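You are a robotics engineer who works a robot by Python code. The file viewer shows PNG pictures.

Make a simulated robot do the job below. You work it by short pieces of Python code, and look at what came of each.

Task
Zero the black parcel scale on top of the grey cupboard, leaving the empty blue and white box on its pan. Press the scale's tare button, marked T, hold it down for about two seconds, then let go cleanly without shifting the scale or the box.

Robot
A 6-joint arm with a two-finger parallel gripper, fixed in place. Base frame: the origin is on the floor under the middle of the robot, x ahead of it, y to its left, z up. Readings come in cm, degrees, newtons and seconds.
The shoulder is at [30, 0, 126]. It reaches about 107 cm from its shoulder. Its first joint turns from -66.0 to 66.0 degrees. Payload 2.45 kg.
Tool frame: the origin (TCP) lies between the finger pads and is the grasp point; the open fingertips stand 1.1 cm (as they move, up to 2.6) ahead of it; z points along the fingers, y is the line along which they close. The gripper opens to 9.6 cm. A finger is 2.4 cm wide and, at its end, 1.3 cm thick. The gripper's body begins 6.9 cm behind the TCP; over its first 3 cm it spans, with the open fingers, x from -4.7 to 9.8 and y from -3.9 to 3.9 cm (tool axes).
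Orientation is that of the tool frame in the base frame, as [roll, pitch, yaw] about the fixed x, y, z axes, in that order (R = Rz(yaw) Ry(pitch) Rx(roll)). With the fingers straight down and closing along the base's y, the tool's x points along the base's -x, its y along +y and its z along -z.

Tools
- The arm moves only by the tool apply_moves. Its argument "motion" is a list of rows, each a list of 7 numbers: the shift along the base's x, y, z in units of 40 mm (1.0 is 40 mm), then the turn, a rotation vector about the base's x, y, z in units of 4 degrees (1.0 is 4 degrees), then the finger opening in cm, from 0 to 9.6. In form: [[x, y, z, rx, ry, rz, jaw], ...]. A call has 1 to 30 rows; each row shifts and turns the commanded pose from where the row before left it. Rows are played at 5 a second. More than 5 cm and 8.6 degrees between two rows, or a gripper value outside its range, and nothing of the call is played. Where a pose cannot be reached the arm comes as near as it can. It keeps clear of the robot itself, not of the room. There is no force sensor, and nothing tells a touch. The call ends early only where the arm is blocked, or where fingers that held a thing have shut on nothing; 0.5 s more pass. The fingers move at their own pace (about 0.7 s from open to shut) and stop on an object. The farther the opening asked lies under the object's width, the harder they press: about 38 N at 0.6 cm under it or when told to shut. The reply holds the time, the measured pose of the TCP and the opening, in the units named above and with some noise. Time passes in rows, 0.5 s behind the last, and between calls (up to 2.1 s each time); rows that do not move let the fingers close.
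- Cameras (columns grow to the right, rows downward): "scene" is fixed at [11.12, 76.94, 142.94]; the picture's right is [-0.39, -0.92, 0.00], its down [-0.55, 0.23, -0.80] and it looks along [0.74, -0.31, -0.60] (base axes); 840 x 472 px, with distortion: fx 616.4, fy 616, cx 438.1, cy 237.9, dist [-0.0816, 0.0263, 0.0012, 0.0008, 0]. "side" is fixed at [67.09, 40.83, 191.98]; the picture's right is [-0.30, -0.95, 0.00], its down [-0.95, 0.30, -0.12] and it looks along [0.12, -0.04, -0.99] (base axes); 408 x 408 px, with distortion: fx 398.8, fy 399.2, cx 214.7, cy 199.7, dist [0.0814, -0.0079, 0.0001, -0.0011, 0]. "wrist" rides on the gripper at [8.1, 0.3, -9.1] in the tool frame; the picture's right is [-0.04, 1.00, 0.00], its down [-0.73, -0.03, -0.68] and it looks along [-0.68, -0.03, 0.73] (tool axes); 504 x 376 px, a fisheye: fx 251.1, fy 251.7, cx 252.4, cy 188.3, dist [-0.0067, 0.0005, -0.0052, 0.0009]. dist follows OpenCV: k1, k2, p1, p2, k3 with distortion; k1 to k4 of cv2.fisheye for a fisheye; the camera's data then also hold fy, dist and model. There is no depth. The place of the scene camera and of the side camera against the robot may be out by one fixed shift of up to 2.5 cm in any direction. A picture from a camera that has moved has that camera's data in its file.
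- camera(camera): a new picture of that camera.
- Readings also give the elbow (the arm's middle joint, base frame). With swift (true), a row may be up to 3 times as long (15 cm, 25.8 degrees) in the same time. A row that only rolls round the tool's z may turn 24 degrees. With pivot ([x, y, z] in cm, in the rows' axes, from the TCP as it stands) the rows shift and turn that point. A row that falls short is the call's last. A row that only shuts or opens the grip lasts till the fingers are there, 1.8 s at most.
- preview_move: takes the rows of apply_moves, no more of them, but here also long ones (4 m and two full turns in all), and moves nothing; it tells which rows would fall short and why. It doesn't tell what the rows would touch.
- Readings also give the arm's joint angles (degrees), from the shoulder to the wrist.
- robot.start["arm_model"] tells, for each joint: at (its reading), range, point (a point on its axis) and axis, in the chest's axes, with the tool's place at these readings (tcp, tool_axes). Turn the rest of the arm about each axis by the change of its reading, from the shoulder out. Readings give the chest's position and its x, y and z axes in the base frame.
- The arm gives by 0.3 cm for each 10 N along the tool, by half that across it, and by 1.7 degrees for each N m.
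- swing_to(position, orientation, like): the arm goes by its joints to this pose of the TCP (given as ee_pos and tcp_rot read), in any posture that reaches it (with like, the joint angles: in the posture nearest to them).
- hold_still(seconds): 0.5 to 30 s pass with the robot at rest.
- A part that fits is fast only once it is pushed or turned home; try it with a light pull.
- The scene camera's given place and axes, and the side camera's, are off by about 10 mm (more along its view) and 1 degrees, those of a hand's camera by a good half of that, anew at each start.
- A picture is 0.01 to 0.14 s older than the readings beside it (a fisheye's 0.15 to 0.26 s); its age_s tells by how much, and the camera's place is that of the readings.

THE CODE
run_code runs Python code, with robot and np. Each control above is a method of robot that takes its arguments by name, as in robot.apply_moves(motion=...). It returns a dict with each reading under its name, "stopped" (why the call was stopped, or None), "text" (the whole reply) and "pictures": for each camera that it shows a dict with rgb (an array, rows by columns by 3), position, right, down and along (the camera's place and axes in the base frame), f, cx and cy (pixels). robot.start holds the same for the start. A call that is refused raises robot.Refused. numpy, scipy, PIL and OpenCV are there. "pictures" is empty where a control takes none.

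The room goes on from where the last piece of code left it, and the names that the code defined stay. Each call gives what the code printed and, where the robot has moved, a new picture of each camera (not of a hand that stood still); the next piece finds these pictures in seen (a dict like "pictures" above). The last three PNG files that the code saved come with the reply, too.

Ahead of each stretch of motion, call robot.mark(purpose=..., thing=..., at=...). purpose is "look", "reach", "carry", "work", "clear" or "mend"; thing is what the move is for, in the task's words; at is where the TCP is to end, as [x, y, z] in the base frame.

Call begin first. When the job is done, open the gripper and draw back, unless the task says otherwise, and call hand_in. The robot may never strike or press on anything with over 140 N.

Request:
begin()

```text
The code runs in /workdir/runs/start0.
t: 0.0
ee_pos: [100.62, -15.68, 88.34]
tcp_rot: [-179.9, -0.1, -179.9]
opening: 9.6
joint angles: [12.6, 45.6, 0.0, 69.5, 0.0, -115.0, -12.6]
elbow: [63.85, -7.5, 97.89]
chest position: [30.35, -0.09, 125.97]
chest axes: [[1.0, 0.0, -0.002], [0.0, 1.0, 0.0001], [0.002, -0.0001, 1.0]]
at 0 s; pictures: scene, wrist, side
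```

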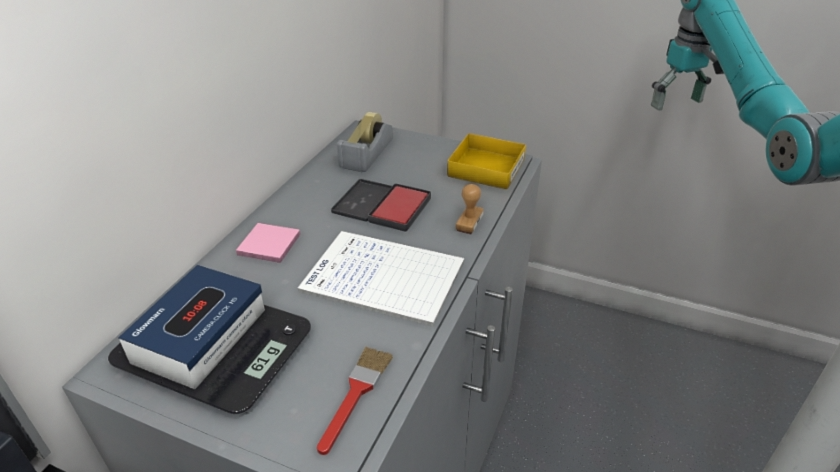

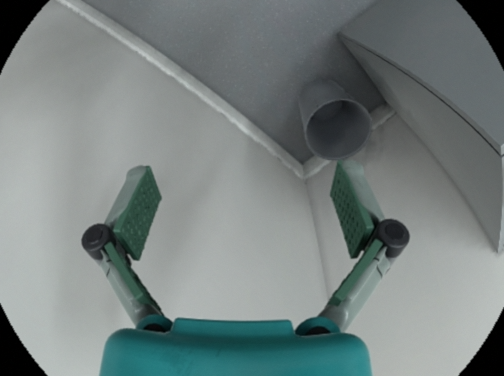

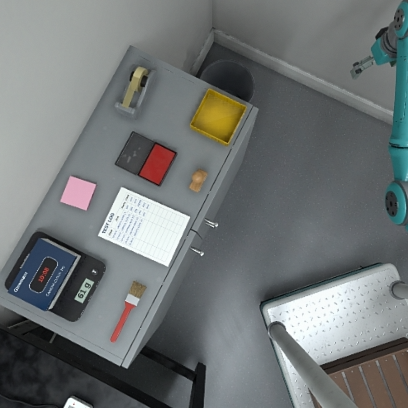

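```python
import cv2, json
from PIL import Image
st=robot.start
print(st.keys())
print(st['text'])
print(st['arm_model'])
for k,p in st['pictures'].items():
    print(k,{a:(b if a!='rgb' else b.shape) for a,b in p.items()})
P=st['pictures']
def crop(p,x0,y0,x1,y1,s,name):
    im=p['rgb'][y0:y1,x0:x1]
    im=cv2.resize(im,None,fx=s,fy=s,interpolation=cv2.INTER_CUBIC)
    Image.fromarray(im).save(name)
crop(P['scene'],90,250,330,430,5,'a.png')
crop(P['side'],0,220,120,340,8,'b.png')
```

```text
dict_keys(['stopped', 'text', 't', 'ee_pos', 'tcp_rot', 'opening', 'joint angles', 'elbow', 'chest position', 'chest axes', 'pictures', 'arm_model'])
t: 0.0
ee_pos: [100.62, -15.68, 88.34]
tcp_rot: [-179.9, -0.1, -179.9]
opening: 9.6
joint angles: [12.6, 45.6, 0.0, 69.5, 0.0, -115.0, -12.6]
elbow: [63.85, -7.5, 97.89]
chest position: [30.35, -0.09, 125.97]
chest axes: [[1.0, 0.0, -0.002], [0.0, 1.0, 0.0001], [0.002, -0.0001, 1.0]]
{'at': [12.6, 45.58, 0.0, 69.46, 0.01, -114.98, -12.59], 'range': [[-64.0, 64.0], [-84.0, 124.0], [0.0, 0.0], [2.0, 147.0], [-164.0, 164.0], [-115.0, 115.0], [-172.0, 172.0]], 'point': [[-0.28, 0.02, 10.1], [-0.26, 0.02, 0.1], [9.07, -2.06, -9.23], [33.64, -7.55, -28.06], [46.5, -10.42, -26.41], [70.21, -15.72, -14.99], [70.23, -15.73, -21.99]], 'axis': [[0.002, -0.0001, -1.0], [-0.2181, -0.9759, -0.0003], [0.0, 0.0, 0.0], [-0.2181, -0.9759, -0.0003], [0.8833, -0.1975, 0.4251], [-0.218, -0.9759, -0.0005], [0.0031, -0.0002, -1.0]], 'slides': [False, False, False, False, False, False, False], 'tcp': [70.28, -15.73, -37.15], 'tool_axes': [[-1.0, 0.0001, -0.0031], [0.0001, 1.0, -0.0002], [0.0031, -0.0002, -1.0]]}
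scene {'position': array([ 11.12,  76.94, 142.94]), 'right': array([-0.3904, -0.9207,  0.    ]), 'down': array([-0.553 ,  0.2345, -0.7995]), 'along': array([ 0.7361, -0.3121, -0.6007]), 'f': 616.4, 'cx': 438.1, 'cy': 237.9, 'fy': 616.0, 'dist': array([-0.0816,  0.0263,  0.0012,  0.0008,  0.    ]), 'model': 'radial', 'age_s': 0.02, 'rgb': (472, 840, 3)}
wrist {'position': array([ 92.62, -15.44,  97.53]), 'right': array([ 3.900e-02,  9.992e-01, -8.000e-04]), 'down': array([ 0.735 , -0.0282,  0.6774]), 'along': array([ 0.6769, -0.0271, -0.7355]), 'f': 251.1, 'cx': 252.4, 'cy': 188.3, 'fy': 251.7, 'dist': array([-0.0067,  0.0005, -0.0052,  0.0009]), 'model': 'fisheye', 'age_s': 0.2, 'rgb': (376, 504, 3)}
side {'position': array([ 67.09,  40.83, 191.98]), 'right': array([-0.3037, -0.9528,  0.    ]), 'down': array([-0.9457,  0.3015, -0.1219]), 'along': array([ 0.1162, -0.037 , -0.9925]), 'f': 398.8, 'cx': 214.7, 'cy': 199.7, 'fy': 399.2, 'dist': array([ 0.0814, -0.0079,  0.0001, -0.0011,  0.    ]), 'model': 'radial', 'age_s': 0.05, 'rgb': (408, 408, 3)}
at 0 s; pictures: a.png, b.png
```

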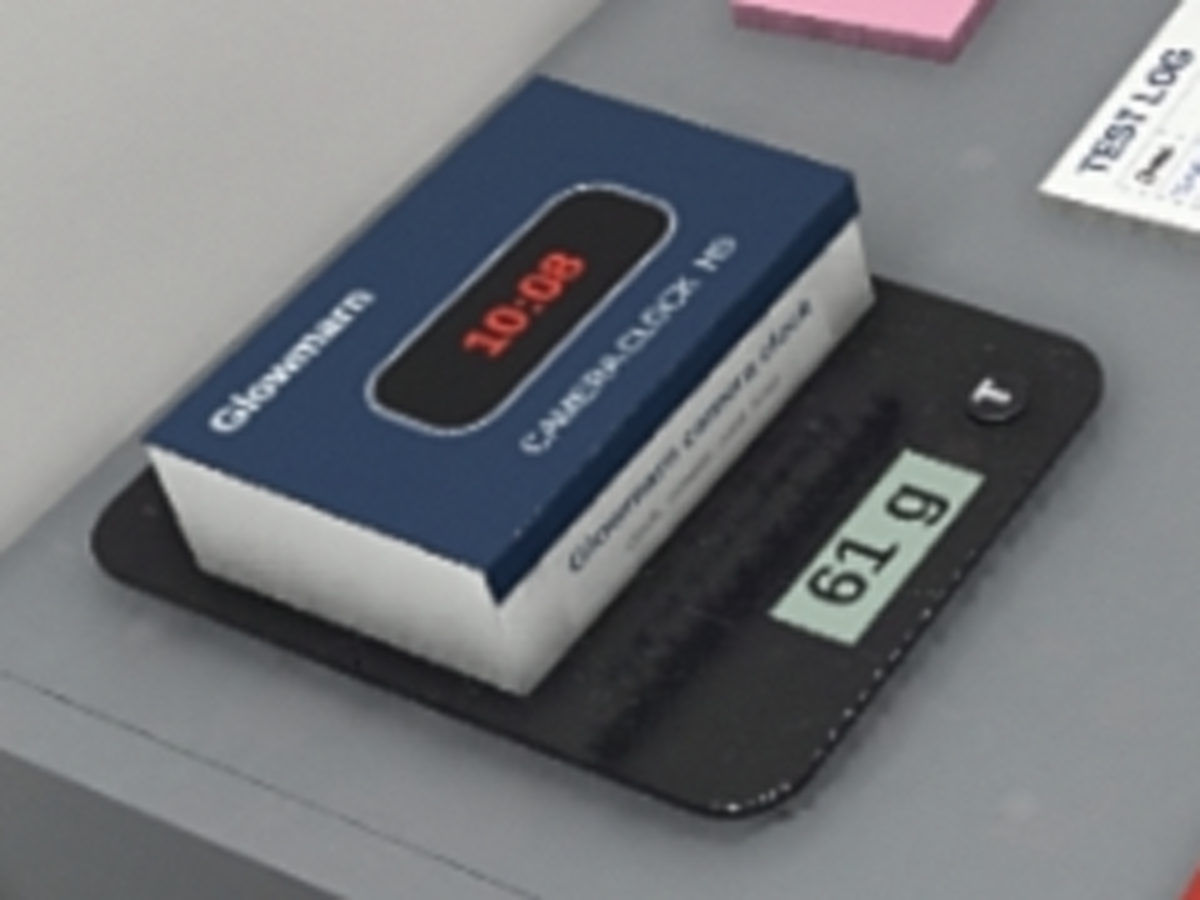

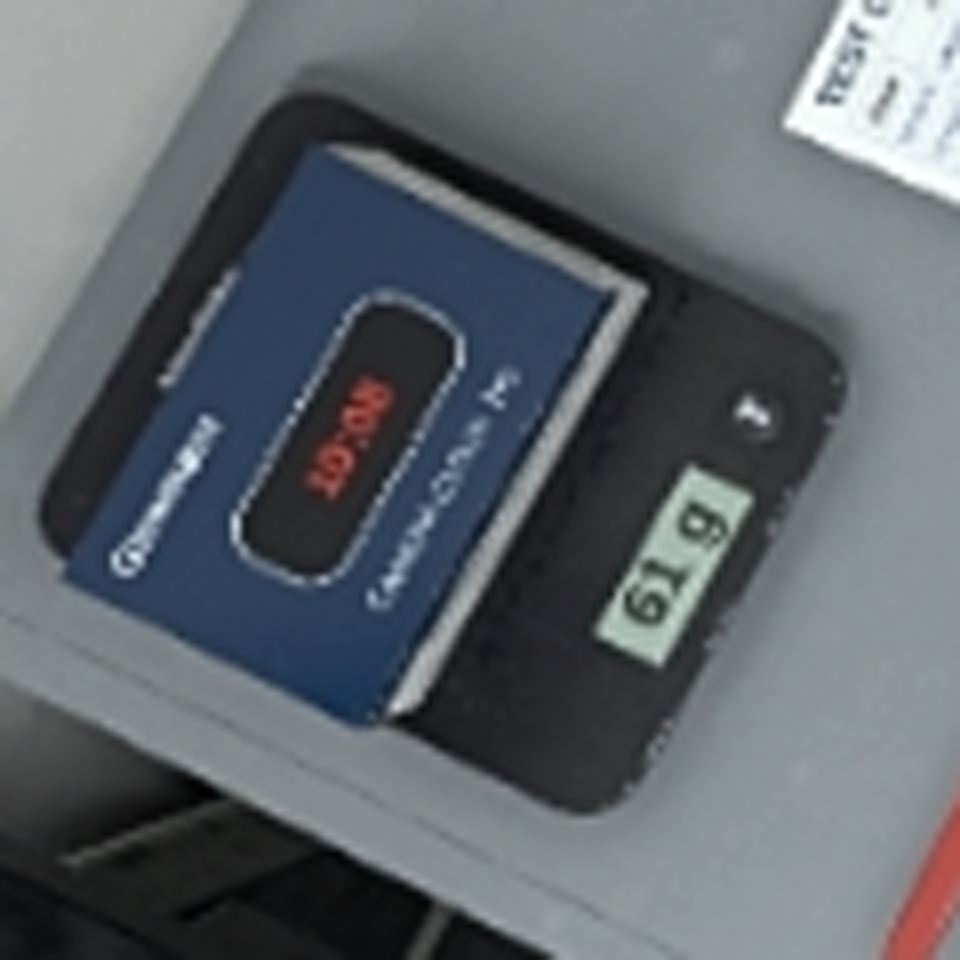

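```python
from scipy.spatial.transform import Rotation as Rot
def K(p): return np.array([[p['f'],0,p['cx']],[0,p['fy'],p['cy']],[0,0,1.]])
def ray(p,u,v):
    pt=np.array([[[u,v]]],float)
    if p['model']=='fisheye': n=cv2.fisheye.undistortPoints(pt,K(p),np.array(p['dist'],float))[0,0]
    else: n=cv2.undistortPoints(pt,K(p),np.array(p['dist'],float))[0,0]
    d=n[0]*p['right']+n[1]*p['down']+p['along']
    return np.array(p['position'],float),d/np.linalg.norm(d)
def proj(p,X):
    X=np.atleast_2d(np.array(X,float))-p['position']
    c=np.stack([X@p['right'],X@p['down'],X@p['along']],1)
    if p['model']=='fisheye': return cv2.fisheye.projectPoints(c[None],np.zeros(3),np.zeros(3),K(p),np.array(p['dist'],float))[0][0]
    return cv2.projectPoints(c,np.zeros(3),np.zeros(3),K(p),np.array(p['dist'],float))[0][:,0]
def tri(rays):
    A=np.zeros((3,3));b=np.zeros(3)
    for o,d in rays:
        M=np.eye(3)-np.outer(d,d);A+=M;b+=M@o
    X=np.linalg.solve(A,b)
    return X,[round(float(np.linalg.norm(np.cross(X-o,d))),2) for o,d in rays]
def onz(p,u,v,z):
    o,d=ray(p,u,v);return o+d*(z-o[2])/d[2]
A=lambda x,y:(90+(x+.5)/5-.5,250+(y+.5)/5-.5)
B=lambda x,y:((x+.5)/8-.5,220+(y+.5)/8-.5)
pts={'T':(A(993,393),B(753,411)),
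'lcd1':(A(907,449),B(692,464)),'lcd2':(A(984,474),B(753,491)),'lcd3':(A(852,645),B(660,667)),'lcd4':(A(771,615),B(596,635)),
'box1':(A(537,75),B(316,146)),'box2':(A(853,174),B(612,293)),'box3':(A(487,572),B(368,731)),'box4':(A(143,440),B(60,577)),
'paper1':(A(1040,189),B(785,125)),'paper2':((341.5,231.5),(121.5,187)),'paper3':((464,258),(190,217)),'paper4':((433,321),(168,266)),
'cup':((540,160),(258,108))}
for k,(a,b) in pts.items():
    X,e=tri([ray(P['scene'],*a),ray(P['side'],*b)]);print(k,X.round(2),e)
print(proj(P['scene'],st['ee_pos']),proj(P['side'],st['ee_pos']))
crop(P['scene'],630,0,770,130,7,'a.png')
crop(P['side'],330,10,408,100,10,'b.png')
crop(P['wrist'],0,0,504,376,2,'c.png')
```

```text
T [71.36 72.71 85.2 ] [0.05, 0.05]
lcd1 [70.36 75.14 85.02] [0.12, 0.12]
lcd2 [68.9  73.5  84.86] [0.08, 0.08]
lcd3 [64.46 77.7  84.94] [0.06, 0.06]
lcd4 [66.08 79.36 85.03] [0.08, 0.08]
box1 [83.29 82.05 89.92] [0.16, 0.16]
box2 [76.08 74.67 89.65] [0.15, 0.15]
box3 [65.54 85.03 89.54] [0.15, 0.15]
box4 [72.91 92.51 89.73] [0.12, 0.12]
paper1 [80.15 69.6  84.1 ] [0.08, 0.08]
paper2 [90.77 60.   84.15] [0.09, 0.09]
paper3 [77.27 44.61 83.86] [0.02, 0.02]
paper4 [66.59 54.12 83.77] [0.05, 0.05]
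cup [101.07  17.04  82.41] [0.08, 0.08]
[[677.65309733 107.02399131]] [[377.82339043  64.54852037]]
at 0 s; pictures: a.png, b.png, c.png
```

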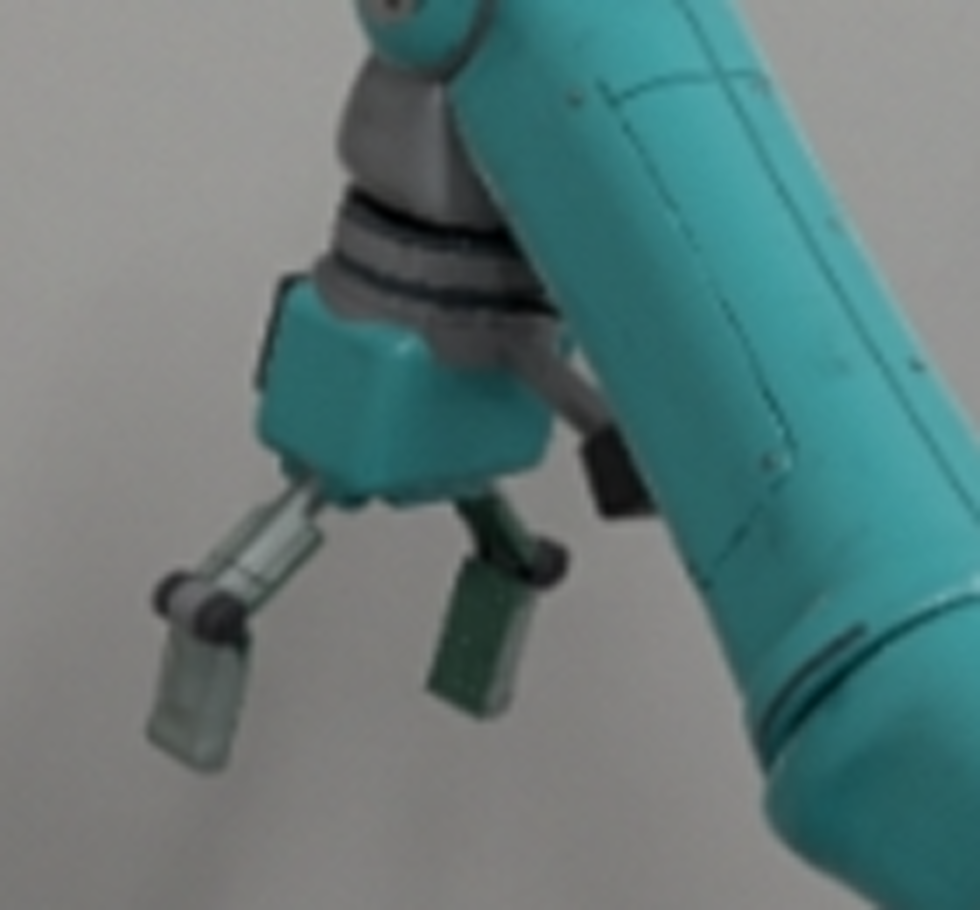

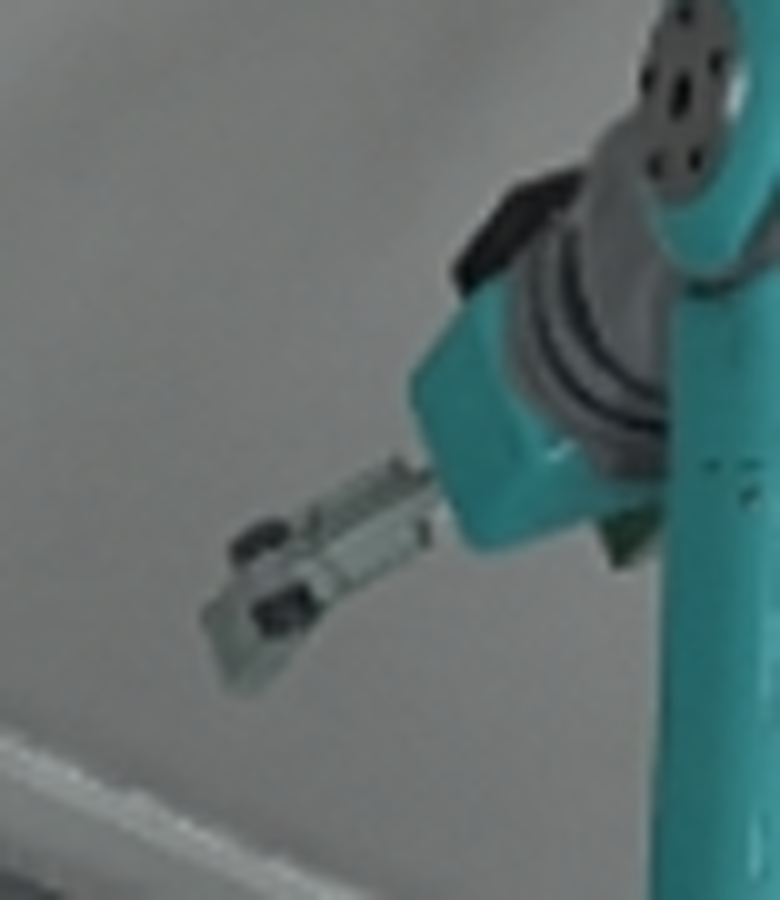

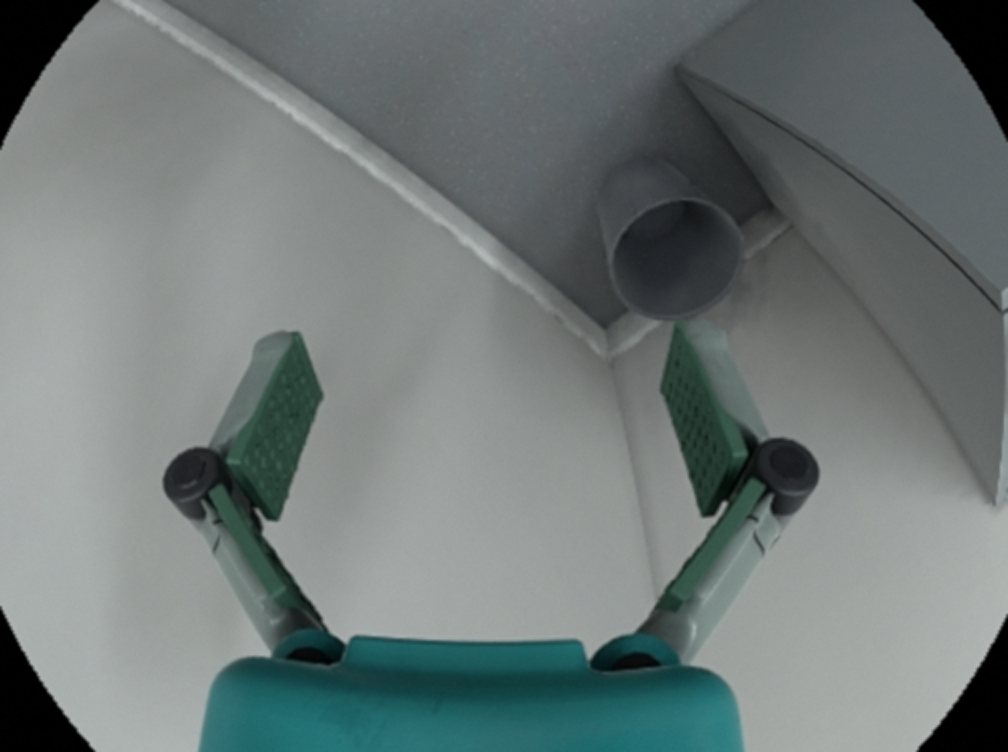

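```python
for k,(a,b) in {'stamp':((471,188),(201,175)),'tape':((372,114),(141,70)),'tray':((526,143),(247,105)),'finger+':((656.3,107.5),(352.5,75))}.items():
    X,e=tri([ray(P['scene'],*a),ray(P['side'],*b)]);print(k,X.round(2),e)
def Rof(r): return Rot.from_euler('xyz',r['tcp_rot'],degrees=True)
Rdown=Rot.from_matrix(np.diag([-1.,1,-1]))
def Rt(yaw,tilt): return Rot.from_euler('z',yaw,degrees=True)*Rot.from_euler('y',-tilt,degrees=True)*Rdown
Rg=Rt(45.5,15);print(Rg.as_matrix().round(3))
T0=np.array([71.36,72.71,85.2])
def rows_from(poses,p0,R0):
    rows=[]
    for p,R,j in poses:
        rows.append([*((p-p0)/4),*((R*R0.inv()).as_rotvec(degrees=True)/4),j]);p0,R0=p,R
    return [[float(x) for x in r] for r in rows]
p0=np.array(st['ee_pos']);R0=Rof(st)
goal=T0-Rg.apply([0,0,1])*14.0
print(goal)
S=np.array([30.,0])
def pol(p): d=p[:2]-S;return np.hypot(*d),np.arctan2(d[1],d[0])
r0,a0=pol(p0);r1,a1=pol(goal)
N=30
v=np.minimum(1,np.minimum((np.arange(N)+.7)/5,(N-np.arange(N)-.4)/6));s=np.cumsum(v)/v.sum()
poses=[]
for t in s:
    r=r0+(r1-r0)*t;a=a0+(a1-a0)*t
    up=np.sin(min(1,t/.45)*np.pi/2)
    dn=max(0,(t-.65)/.35)**2
    z=p0[2]+(102-p0[2])*up+(goal[2]-102)*dn
    R=Rt(45.5*t,15*np.sin(min(1,t/.4)*np.pi/2))
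    poses.append((np.array([30+r*np.cos(a),r*np.sin(a),z]),R,float(np.clip(9.6*(1-(t-.1)/.4),0,9.6))))
rows=rows_from(poses,p0,R0)
print(np.round(rows,2)); print(max(np.linalg.norm(r[:3])*4 for r in rows))
print(robot.preview_move(motion=rows)['text'])
```

```text
stamp [86.52 38.78 89.62] [0.39, 0.39]
tape [118.06  45.38  90.07] [0.29, 0.29]
tray [101.41  20.5   86.75] [0.14, 0.14]
finger+ [99.23 -7.9  90.15] [0.39, 0.39]
[[-0.677 -0.713  0.181]
 [-0.689  0.701  0.185]
 [-0.259  0.    -0.966]]
[68.82027867 70.1255608  98.72296157]
[[ 0.04  0.13  0.07  0.03 -0.11  0.04  9.6 ]
 [ 0.09  0.31  0.16  0.   -0.2   0.16  9.6 ]
 [ 0.13  0.49  0.26  0.01 -0.32  0.25  9.6 ]
 [ 0.16  0.68  0.35  0.02 -0.43  0.34  9.6 ]
 [ 0.17  0.88  0.43  0.04 -0.52  0.43  9.39]
 [ 0.13  0.94  0.43  0.05 -0.52  0.46  8.42]
 [ 0.08  0.95  0.4   0.06 -0.46  0.46  7.45]
 [ 0.03  0.96  0.36  0.07 -0.4   0.46  6.48]
 [-0.02  0.96  0.31  0.07 -0.32  0.46  5.52]
 [-0.07  0.97  0.25  0.06 -0.24  0.46  4.55]
 [-0.12  0.97  0.19  0.04 -0.15  0.46  3.58]
 [-0.17  0.96  0.13  0.02 -0.06  0.46  2.61]
 [-0.22  0.96  0.06  0.   -0.    0.46  1.65]
 [-0.27  0.95  0.01  0.   -0.    0.46  0.68]
 [-0.32  0.93  0.   -0.    0.    0.46  0.  ]
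 [-0.37  0.92  0.    0.    0.    0.46  0.  ]
 [-0.42  0.9   0.   -0.    0.    0.46  0.  ]
 [-0.47  0.88  0.    0.   -0.    0.46  0.  ]
 [-0.52  0.86 -0.   -0.   -0.    0.46  0.  ]
 [-0.56  0.84 -0.02  0.    0.    0.46  0.  ]
 [-0.61  0.81 -0.05  0.   -0.    0.46  0.  ]
 [-0.65  0.78 -0.07 -0.   -0.    0.46  0.  ]
 [-0.7   0.75 -0.09 -0.    0.    0.46  0.  ]
 [-0.74  0.71 -0.11  0.   -0.    0.46  0.  ]
 [-0.72  0.63 -0.12  0.    0.    0.43  0.  ]
 [-0.62  0.49 -0.11  0.   -0.    0.35  0.  ]
 [-0.5   0.37 -0.1   0.   -0.    0.28  0.  ]
 [-0.37  0.26 -0.08  0.    0.    0.2   0.  ]
 [-0.23  0.15 -0.05 -0.    0.    0.12  0.  ]
 [-0.09  0.06 -0.02  0.    0.    0.05  0.  ]]
4.183491671038032
would fall short: row 6, 8, 10, 12, 14, 16, 18, 19, 20, 21, 22, 23, 24, 26 (row 6: joint 5 at its end (1 is at the shoulder); short by 4.2 cm and 3.0 degrees; another posture of the arm reaches the last pose)
at 0 s; pictures: scene, wrist, side
```

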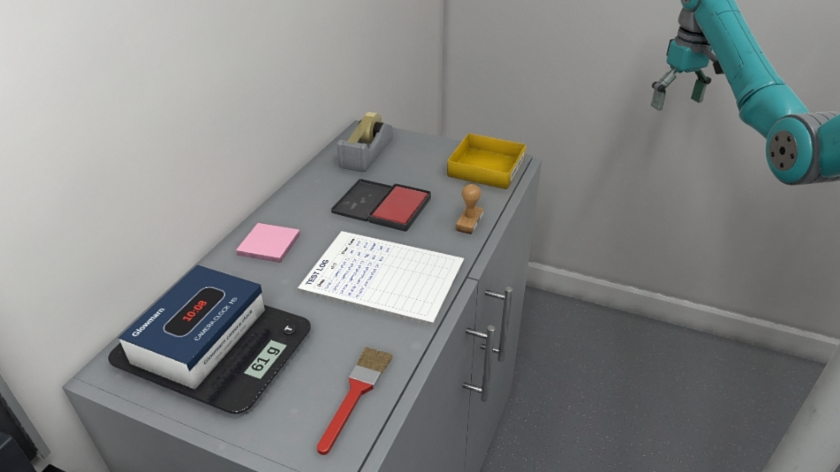

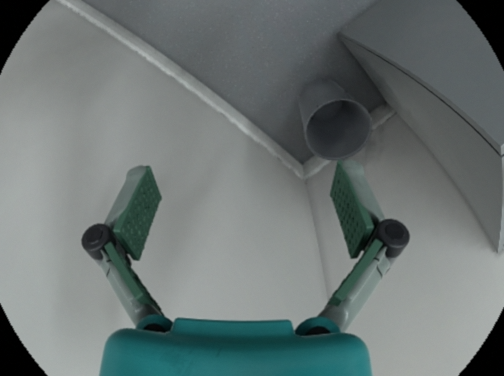

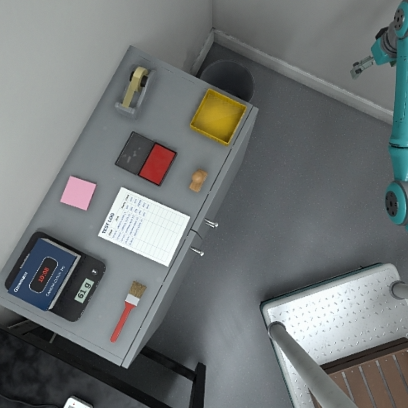

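```python
from scipy.optimize import least_squares
am=st['arm_model'];CP=np.array(st['chest position']);CA=np.array(st['chest axes']).T
def fk(q):
    R=np.eye(3);t=np.zeros(3);pts=[]
    for i in range(7):
        ax=np.array(am['axis'][i]);pt=np.array(am['point'][i])
        pts.append(CP+CA@(R@pt+t))
        if np.linalg.norm(ax)<.5: continue
        Ri=Rot.from_rotvec(ax/np.linalg.norm(ax)*np.radians(q[i]-am['at'][i])).as_matrix()
        t=t+R@(pt-Ri@pt);R=R@Ri
    return CP+CA@(R@np.array(am['tcp'])+t),Rot.from_matrix(CA@R@np.array(am['tool_axes']).T),pts
def ik(p,R,q0):
    def f(x):
        q=np.insert(x,2,0);pp,RR,_=fk(q)
        return np.r_[pp-p,(RR*R.inv()).as_rotvec()*30]
    s=least_squares(f,np.delete(q0,2));return np.insert(s.x,2,0),s.cost
print(fk(am['at'])[0])
for uv in [(214,40),(392,124)]: print('wall',onz(P['side'],*uv,0))
Rg=Rt(45.5,18);goal=T0-Rg.apply([0,0,1])*13.0
poses=[];q=np.array(am['at'])
for t in s:
    r=r0+(r1-r0)*np.sin(min(1,t/.6)*np.pi/2);a=a0+(a1-a0)*t
    up=np.sin(min(1,t/.48)*np.pi/2)
    dn=max(0,(t-.65)/.35)**2
    z=p0[2]+(100-p0[2])*up+(goal[2]-100)*dn
    R=Rt(45.5*t,18*np.sin(min(1,t/.4)*np.pi/2))
    p=np.array([30+r*np.cos(a),r*np.sin(a),z])
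    j=float(np.clip(9.6*(1-(t-.1)/.3),0,9.6)); j=0. if j<1.5 else j
    poses.append((p,R,j))
    q,c=ik(p,R,q);print(p.round(1),q.round(1),round(j,1),fk(q)[2][3].round(0))
rows=rows_from(poses,p0,R0)
print(max(np.linalg.norm(r[:3])*4 for r in rows))
print(robot.preview_move(motion=rows)['text'])
print(ik(T0-Rg.apply([0,0,1])*2.6,Rg,q))
```

```text
[100.5557   -15.816285  88.677867]
wall [166.78041702   9.39062684   0.        ]
wall [ 98.70862175 -60.12726911   0.        ]
[100.8 -15.2  88.6] [ 1.210e+01  4.560e+01  0.000e+00  6.930e+01  1.000e-01 -1.145e+02
 -1.230e+01] 9.6 [64. -7. 98.]
[101.4 -14.   89.1] [  11.1   45.7    0.    69.9    0.3 -114.2  -11.9] 9.6 [64. -7. 98.]
[102.2 -12.1  89.9] [   9.6   45.9    0.    70.7    0.6 -113.7  -11.2] 9.6 [64. -6. 98.]
[103.2  -9.4  91. ] [   7.5   46.2    0.    71.7    1.  -113.   -10.3] 9.6 [65. -5. 98.]
[104.3  -5.9  92.4] [   4.8   46.7    0.    72.8    1.4 -112.1   -9.2] 9.3 [65. -3. 99.]
[105.3  -2.   93.8] [   1.9   47.2    0.    73.7    1.6 -111.1   -8. ] 8.0 [66. -1. 99.]
[106.    1.9  95.1] [  -1.    47.8    0.    74.4    1.7 -110.1   -6.9] 6.7 [66.  1. 99.]
[106.5   5.9  96.3] [  -4.    48.4    0.    74.8    1.7 -109.2   -5.7] 5.4 [ 66.   2. 100.]
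[106.8   9.9  97.4] [  -7.    49.1    0.    74.9    1.5 -108.3   -4.6] 4.2 [ 66.   4. 100.]
[106.8  14.   98.3] [ -10.    49.8    0.    74.7    1.2 -107.6   -3.5] 2.9 [ 66.   6. 100.]
[106.4  18.   99. ] [ -13.1   50.5    0.    74.2    0.9 -107.1   -2.5] 1.6 [ 66.   8. 101.]
[105.9  22.1  99.5] [ -16.2   51.3    0.    73.4    0.5 -106.8   -1.4] 0.0 [ 66.  10. 101.]
[105.   26.1  99.9] [-1.930e+01  5.210e+01  0.000e+00  7.240e+01  1.000e-01 -1.065e+02
 -3.000e-01] 0.0 [ 66.  12. 102.]
[103.8  30.1 100. ] [ -22.3   52.6    0.    71.6   -0.3 -106.2    0.7] 0.0 [ 65.  14. 102.]
[102.4  34.  100. ] [ -25.4   52.9    0.    71.    -0.7 -105.9    1.8] 0.0 [ 64.  16. 102.]
[100.6  37.7 100. ] [ -28.5   53.1    0.    70.5   -1.1 -105.7    2.9] 0.0 [ 64.  18. 103.]
[ 98.6  41.4 100. ] [ -31.5   53.2    0.    70.3   -1.5 -105.6    4. ] 0.0 [ 63.  20. 103.]
[ 96.4  44.9 100. ] [ -34.6   53.2    0.    70.3   -1.9 -105.6    5. ] 0.0 [ 61.  22. 103.]
[ 94.   48.2 100. ] [ -37.7   53.2    0.    70.2   -2.3 -105.6    6.1] 0.0 [ 60.  23. 103.]
[91.4 51.5 99.9] [ -40.8   53.2    0.    70.1   -2.6 -105.5    7.2] 0.0 [ 59.  25. 103.]
[88.7 54.6 99.8] [ -43.8   53.2    0.    70.    -3.  -105.4    8.3] 0.0 [ 58.  26. 103.]
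[85.8 57.6 99.6] [ -46.9   53.1    0.    69.9   -3.4 -105.3    9.3] 0.0 [ 56.  28. 103.]
[82.7 60.4 99.3] [ -50.    52.9    0.    69.8   -3.8 -105.    10.4] 0.0 [ 55.  29. 103.]
[79.5 63.  99. ] [ -53.    52.8    0.    69.6   -4.2 -104.8   11.5] 0.0 [ 53.  30. 102.]
[76.4 65.3 98.6] [ -55.9   52.6    0.    69.4   -4.5 -104.5   12.6] 0.0 [ 51.  31. 102.]
[73.8 67.1 98.3] [ -58.3   52.4    0.    69.2   -4.8 -104.2   13.4] 0.0 [ 50.  32. 102.]
[71.7 68.5 98. ] [ -60.1   52.2    0.    69.1   -5.1 -103.9   14.1] 0.0 [ 49.  33. 102.]
[70.1 69.4 97.8] [ -61.4   52.1    0.    69.    -5.2 -103.7   14.6] 0.0 [ 48.  33. 102.]
[69.2 69.9 97.6] [ -62.2   52.     0.    68.9   -5.3 -103.6   14.9] 0.0 [ 48.  33. 102.]
[68.8 70.1 97.6] [ -62.5   52.     0.    68.9   -5.3 -103.6   15. ] 0.0 [ 47.  33. 102.]
4.1963602393881025
every row is in reach
(array([-61.9256899 ,  51.24626517,   0.        ,  55.34069933,
        -5.01353404, -89.28277468,  15.72432807]), np.float64(9.553027090885907e-22))
at 0 s; pictures: scene, wrist, side
```

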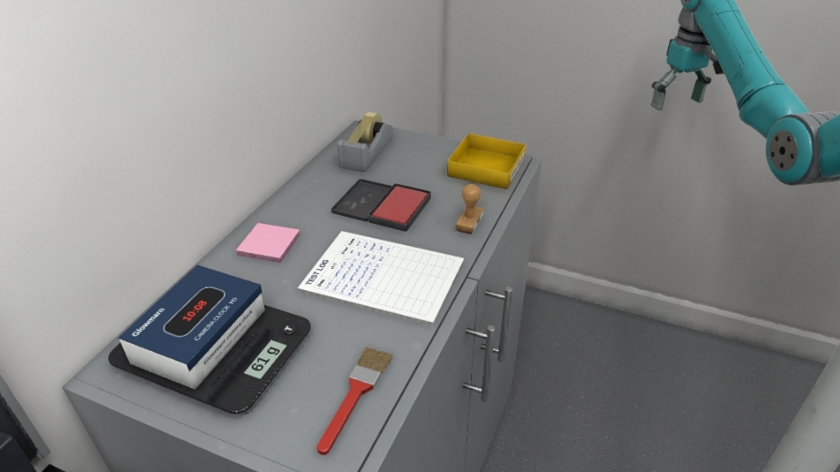

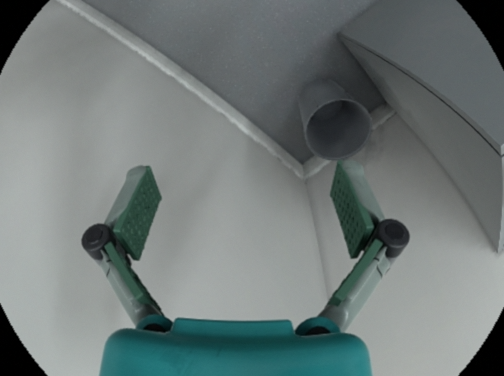

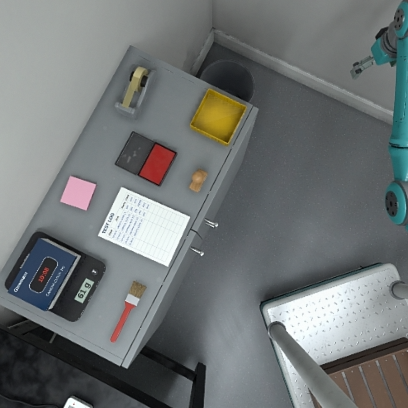

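```python
robot.mark(purpose="reach",thing="the scale's tare button, marked T",at=[float(x) for x in goal])
r1_=robot.apply_moves(motion=rows)
print(r1_['text'],r1_['stopped'])
cmd_p,cmd_R=poses[-1][0],poses[-1][1]
```

```text
t: 7.2
ee_pos: [68.78, 70.16, 97.64]
tcp_rot: [180.0, 18.0, -134.9]
opening: 0.0
joint angles: [-62.6, 51.9, 0.0, 69.9, -5.5, -104.4, 15.2]
elbow: [47.42, 33.16, 101.69]
joints allow a turn about the tool's z of: [150.0, -180.0]
chest position: [30.21, 0.14, 126.01]
chest axes: [[1.0, 0.0, -0.0017], [0.0, 1.0, -0.0013], [0.0017, 0.0013, 1.0]] None
at 7 s; pictures: scene, wrist, side
```

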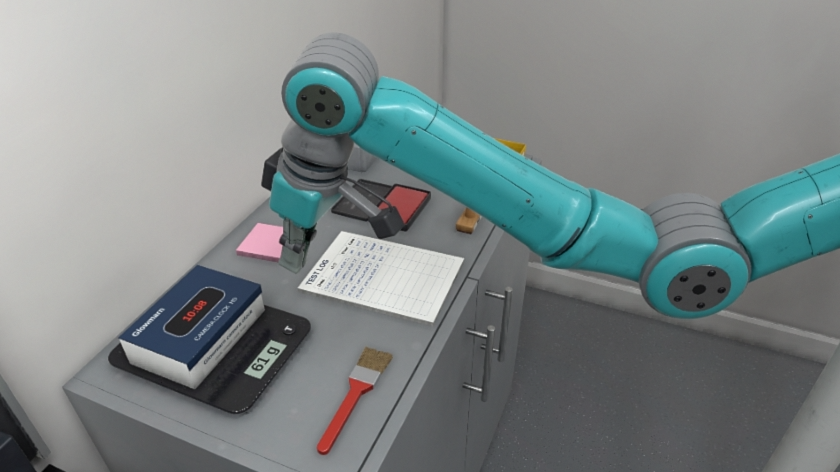

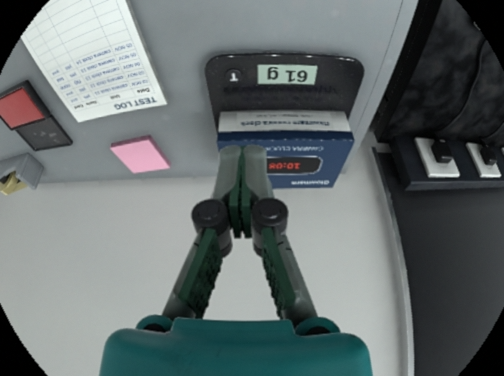

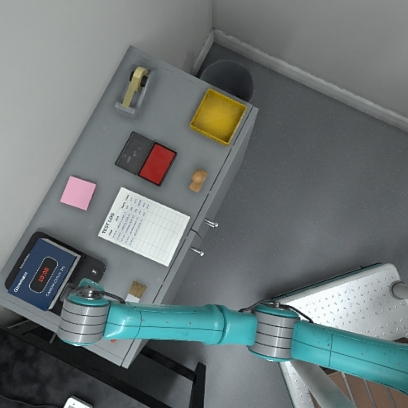

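```python
Q=dict(seen)
def avg(cam,n=6):
    ps=[robot.camera(camera=cam)['pictures'][cam] for _ in range(n)]
    p=dict(ps[-1]);p['rgb']=np.mean([x['rgb'].astype(float) for x in ps],0).round().astype(np.uint8)
    for k in ['position','right','down','along']: p[k]=np.mean([x[k] for x in ps],0)
    return p
print({a:b for a,b in Q['wrist'].items() if a!='rgb'})
def crop(p,x0,y0,x1,y1,s,name,g=1.0):
    im=p['rgb'][y0:y1,x0:x1]
    im=cv2.resize(im,None,fx=s,fy=s,interpolation=cv2.INTER_CUBIC)
    im=(255*(im/255.)**g).astype(np.uint8)
    Image.fromarray(im).save(name)
crop(Q['wrist'],190,40,380,200,6,'a.png',.7)
crop(Q['scene'],240,210,340,350,8,'b.png',.7)
crop(Q['side'],40,250,130,330,10,'c.png',.7)
print(proj(Q['wrist'],T0))
Rc=Rof(r1_);pc=np.array(r1_['ee_pos'])
for l in [[0,0,2.6],[1.2,0,2.6],[1.2,1.3,2.6],[-1.2,1.3,2.6],[1.2,-1.3,2.6]]:
    X=pc+Rc.apply(l);print(l,proj(Q['wrist'],X),proj(Q['scene'],X),proj(Q['side'],X))
```

```text
{'position': array([ 61.11,  62.83, 103.87]), 'right': array([-0.6815,  0.7318,  0.011 ]), 'down': array([0.3638, 0.3257, 0.8727]), 'along': array([ 0.635 ,  0.5987, -0.4881]), 'f': 251.1, 'cx': 252.4, 'cy': 188.3, 'fy': 251.7, 'dist': array([-0.0067,  0.0005, -0.0052,  0.0009]), 'model': 'fisheye', 'age_s': 0.215}
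[[252.83334501  85.35843498]]
[0, 0, 2.6] [[253.65040574 152.66209419]] [[296.12719114 275.79583778]] [[ 91.10158636 278.89509299]]
[1.2, 0, 2.6] [[252.85357624 134.54625901]] [[304.68619623 280.48723136]] [[ 95.82969868 280.98984101]]
[1.2, 1.3, 2.6] [[276.80563703 133.93299498]] [[298.8622852  287.17111039]] [[ 93.04856726 286.02719936]]
[-1.2, 1.3, 2.6] [[276.01986272 168.55621928]] [[281.59404863 277.65831089]] [[ 83.51324806 281.85189739]]
[1.2, -1.3, 2.6] [[228.99665415 135.48526066]] [[310.36829914 273.97006053]] [[ 98.59513287 275.97682121]]
at 7 s; pictures: a.png, b.png, c.png
```

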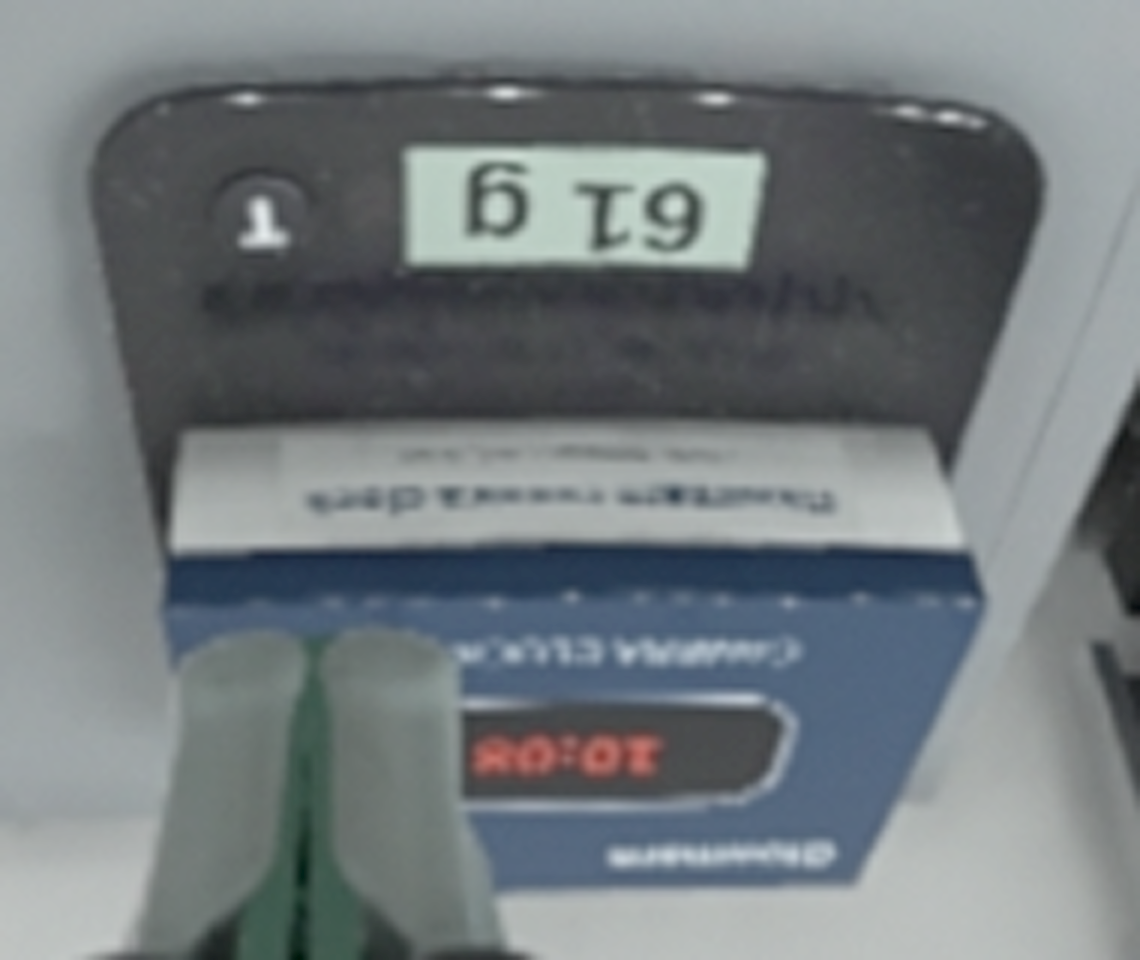

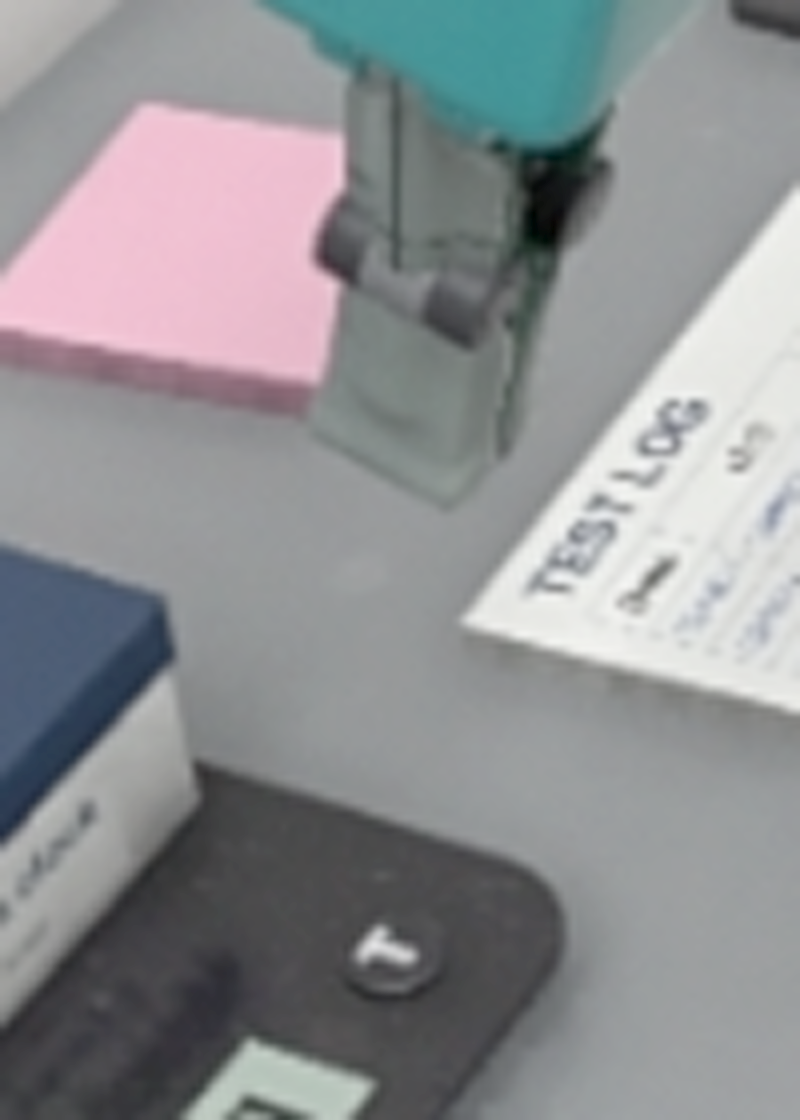

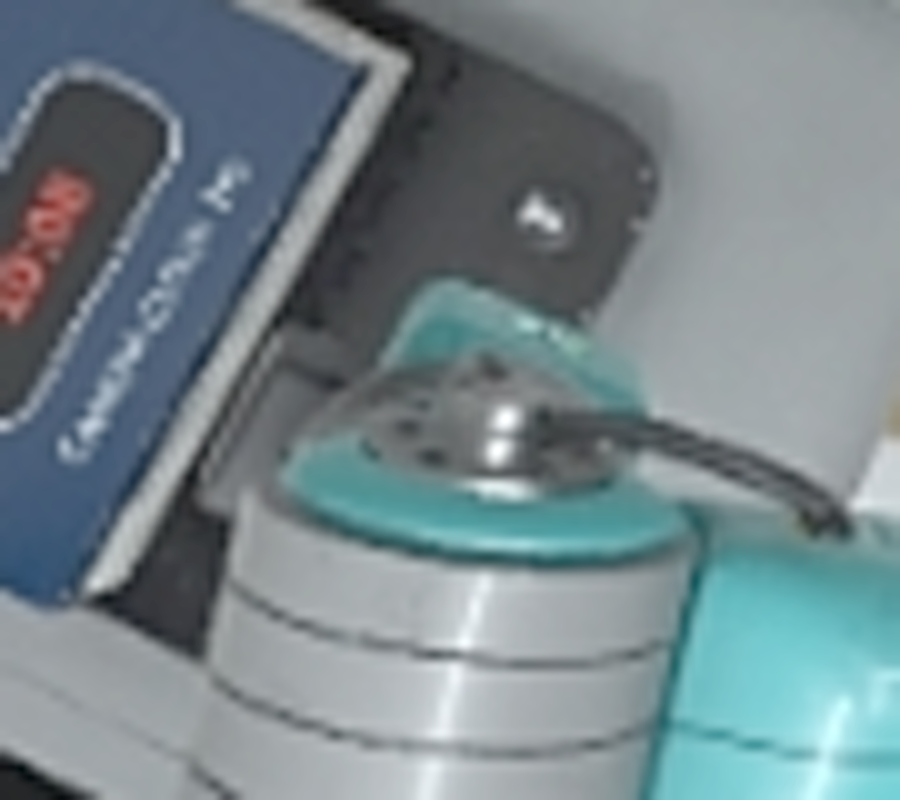

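```python
W1=avg('wrist');S1=avg('scene')
a=P['wrist']['rgb'][150:280,70:180];b=P['wrist']['rgb'][150:280,310:420]
im=cv2.resize(np.hstack([a,b]),None,fx=6,fy=6,interpolation=cv2.INTER_CUBIC);Image.fromarray((255*(im/255.)**.7).astype(np.uint8)).save('a.png')
crop(W1,180,130,300,250,8,'b.png',.6)
crop(W1,0,0,380,200,3,'c.png',.8)
```

```text
at 7 s; pictures: a.png, b.png, c.png
```

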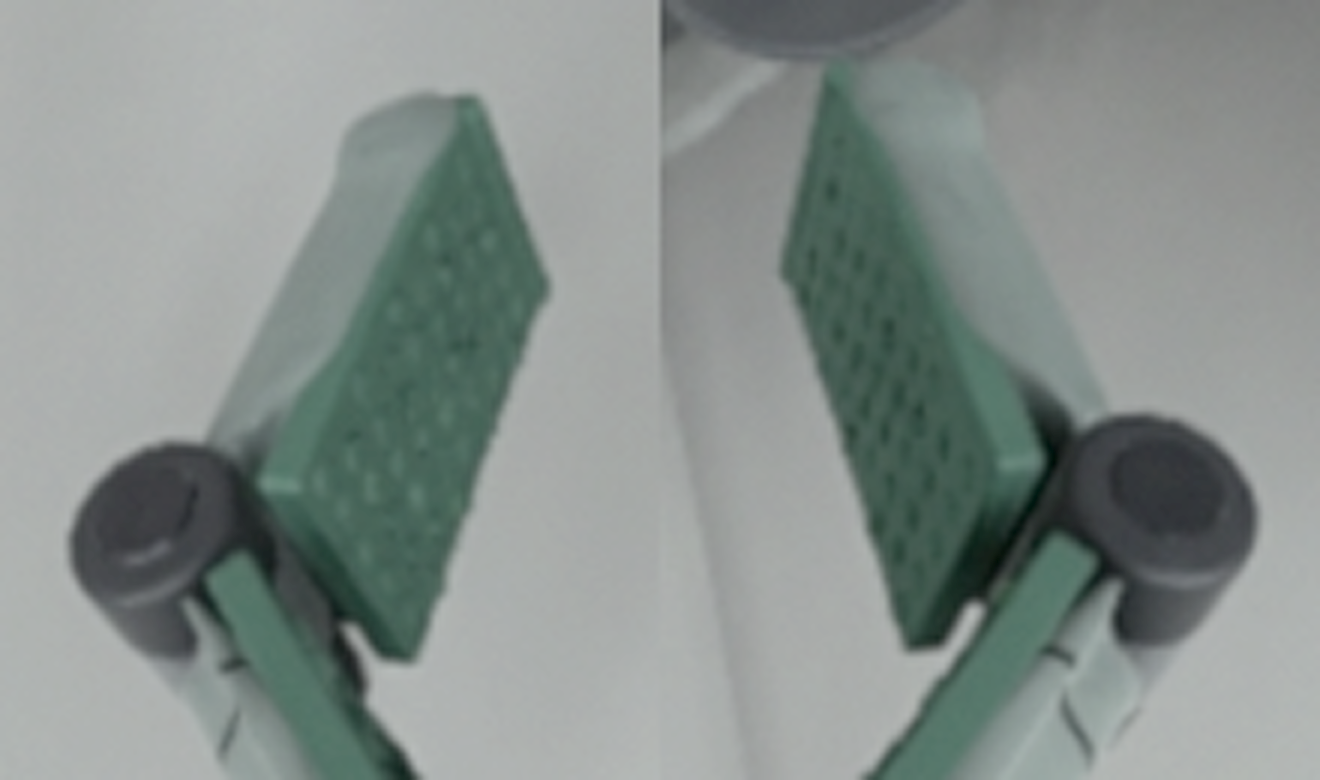

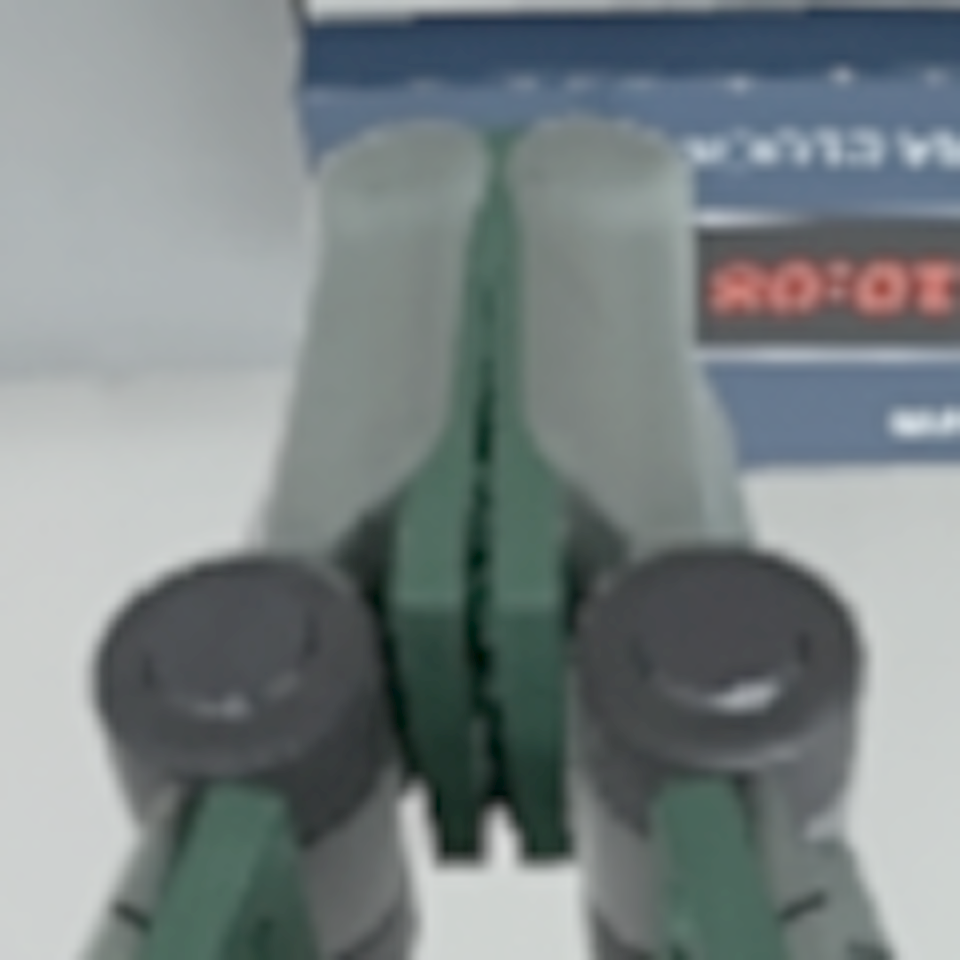

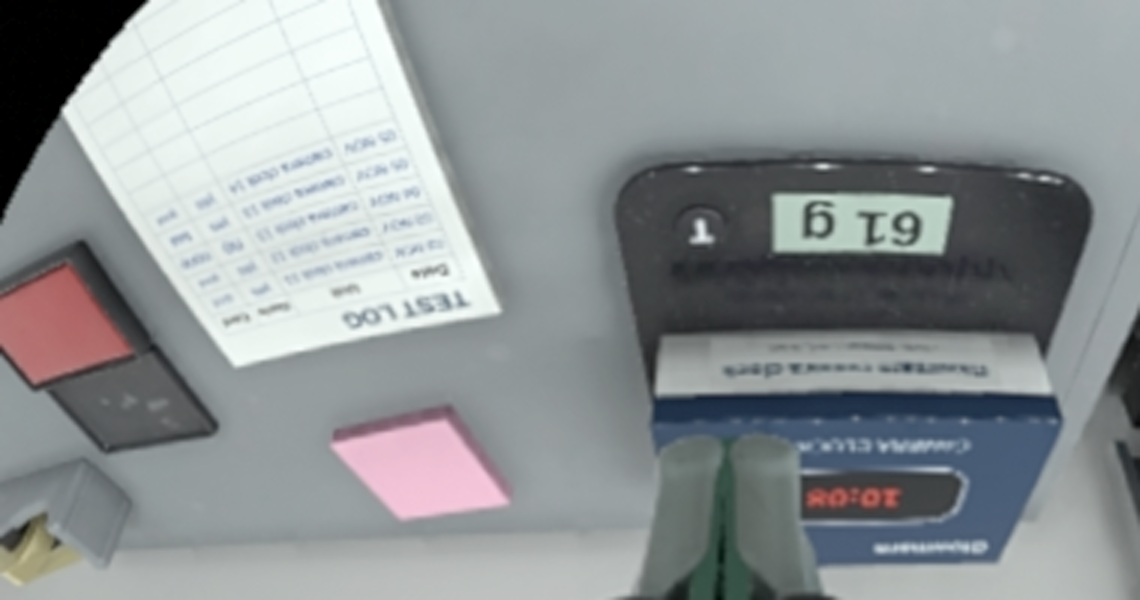

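```python
crop(P['scene'],220,160,480,340,5,'d.png')
crop(P['side'],50,120,200,280,7,'e.png')
crop(S1,265,210,325,280,14,'f.png',.8)
```

```text
at 7 s; pictures: d.png, e.png, f.png
```

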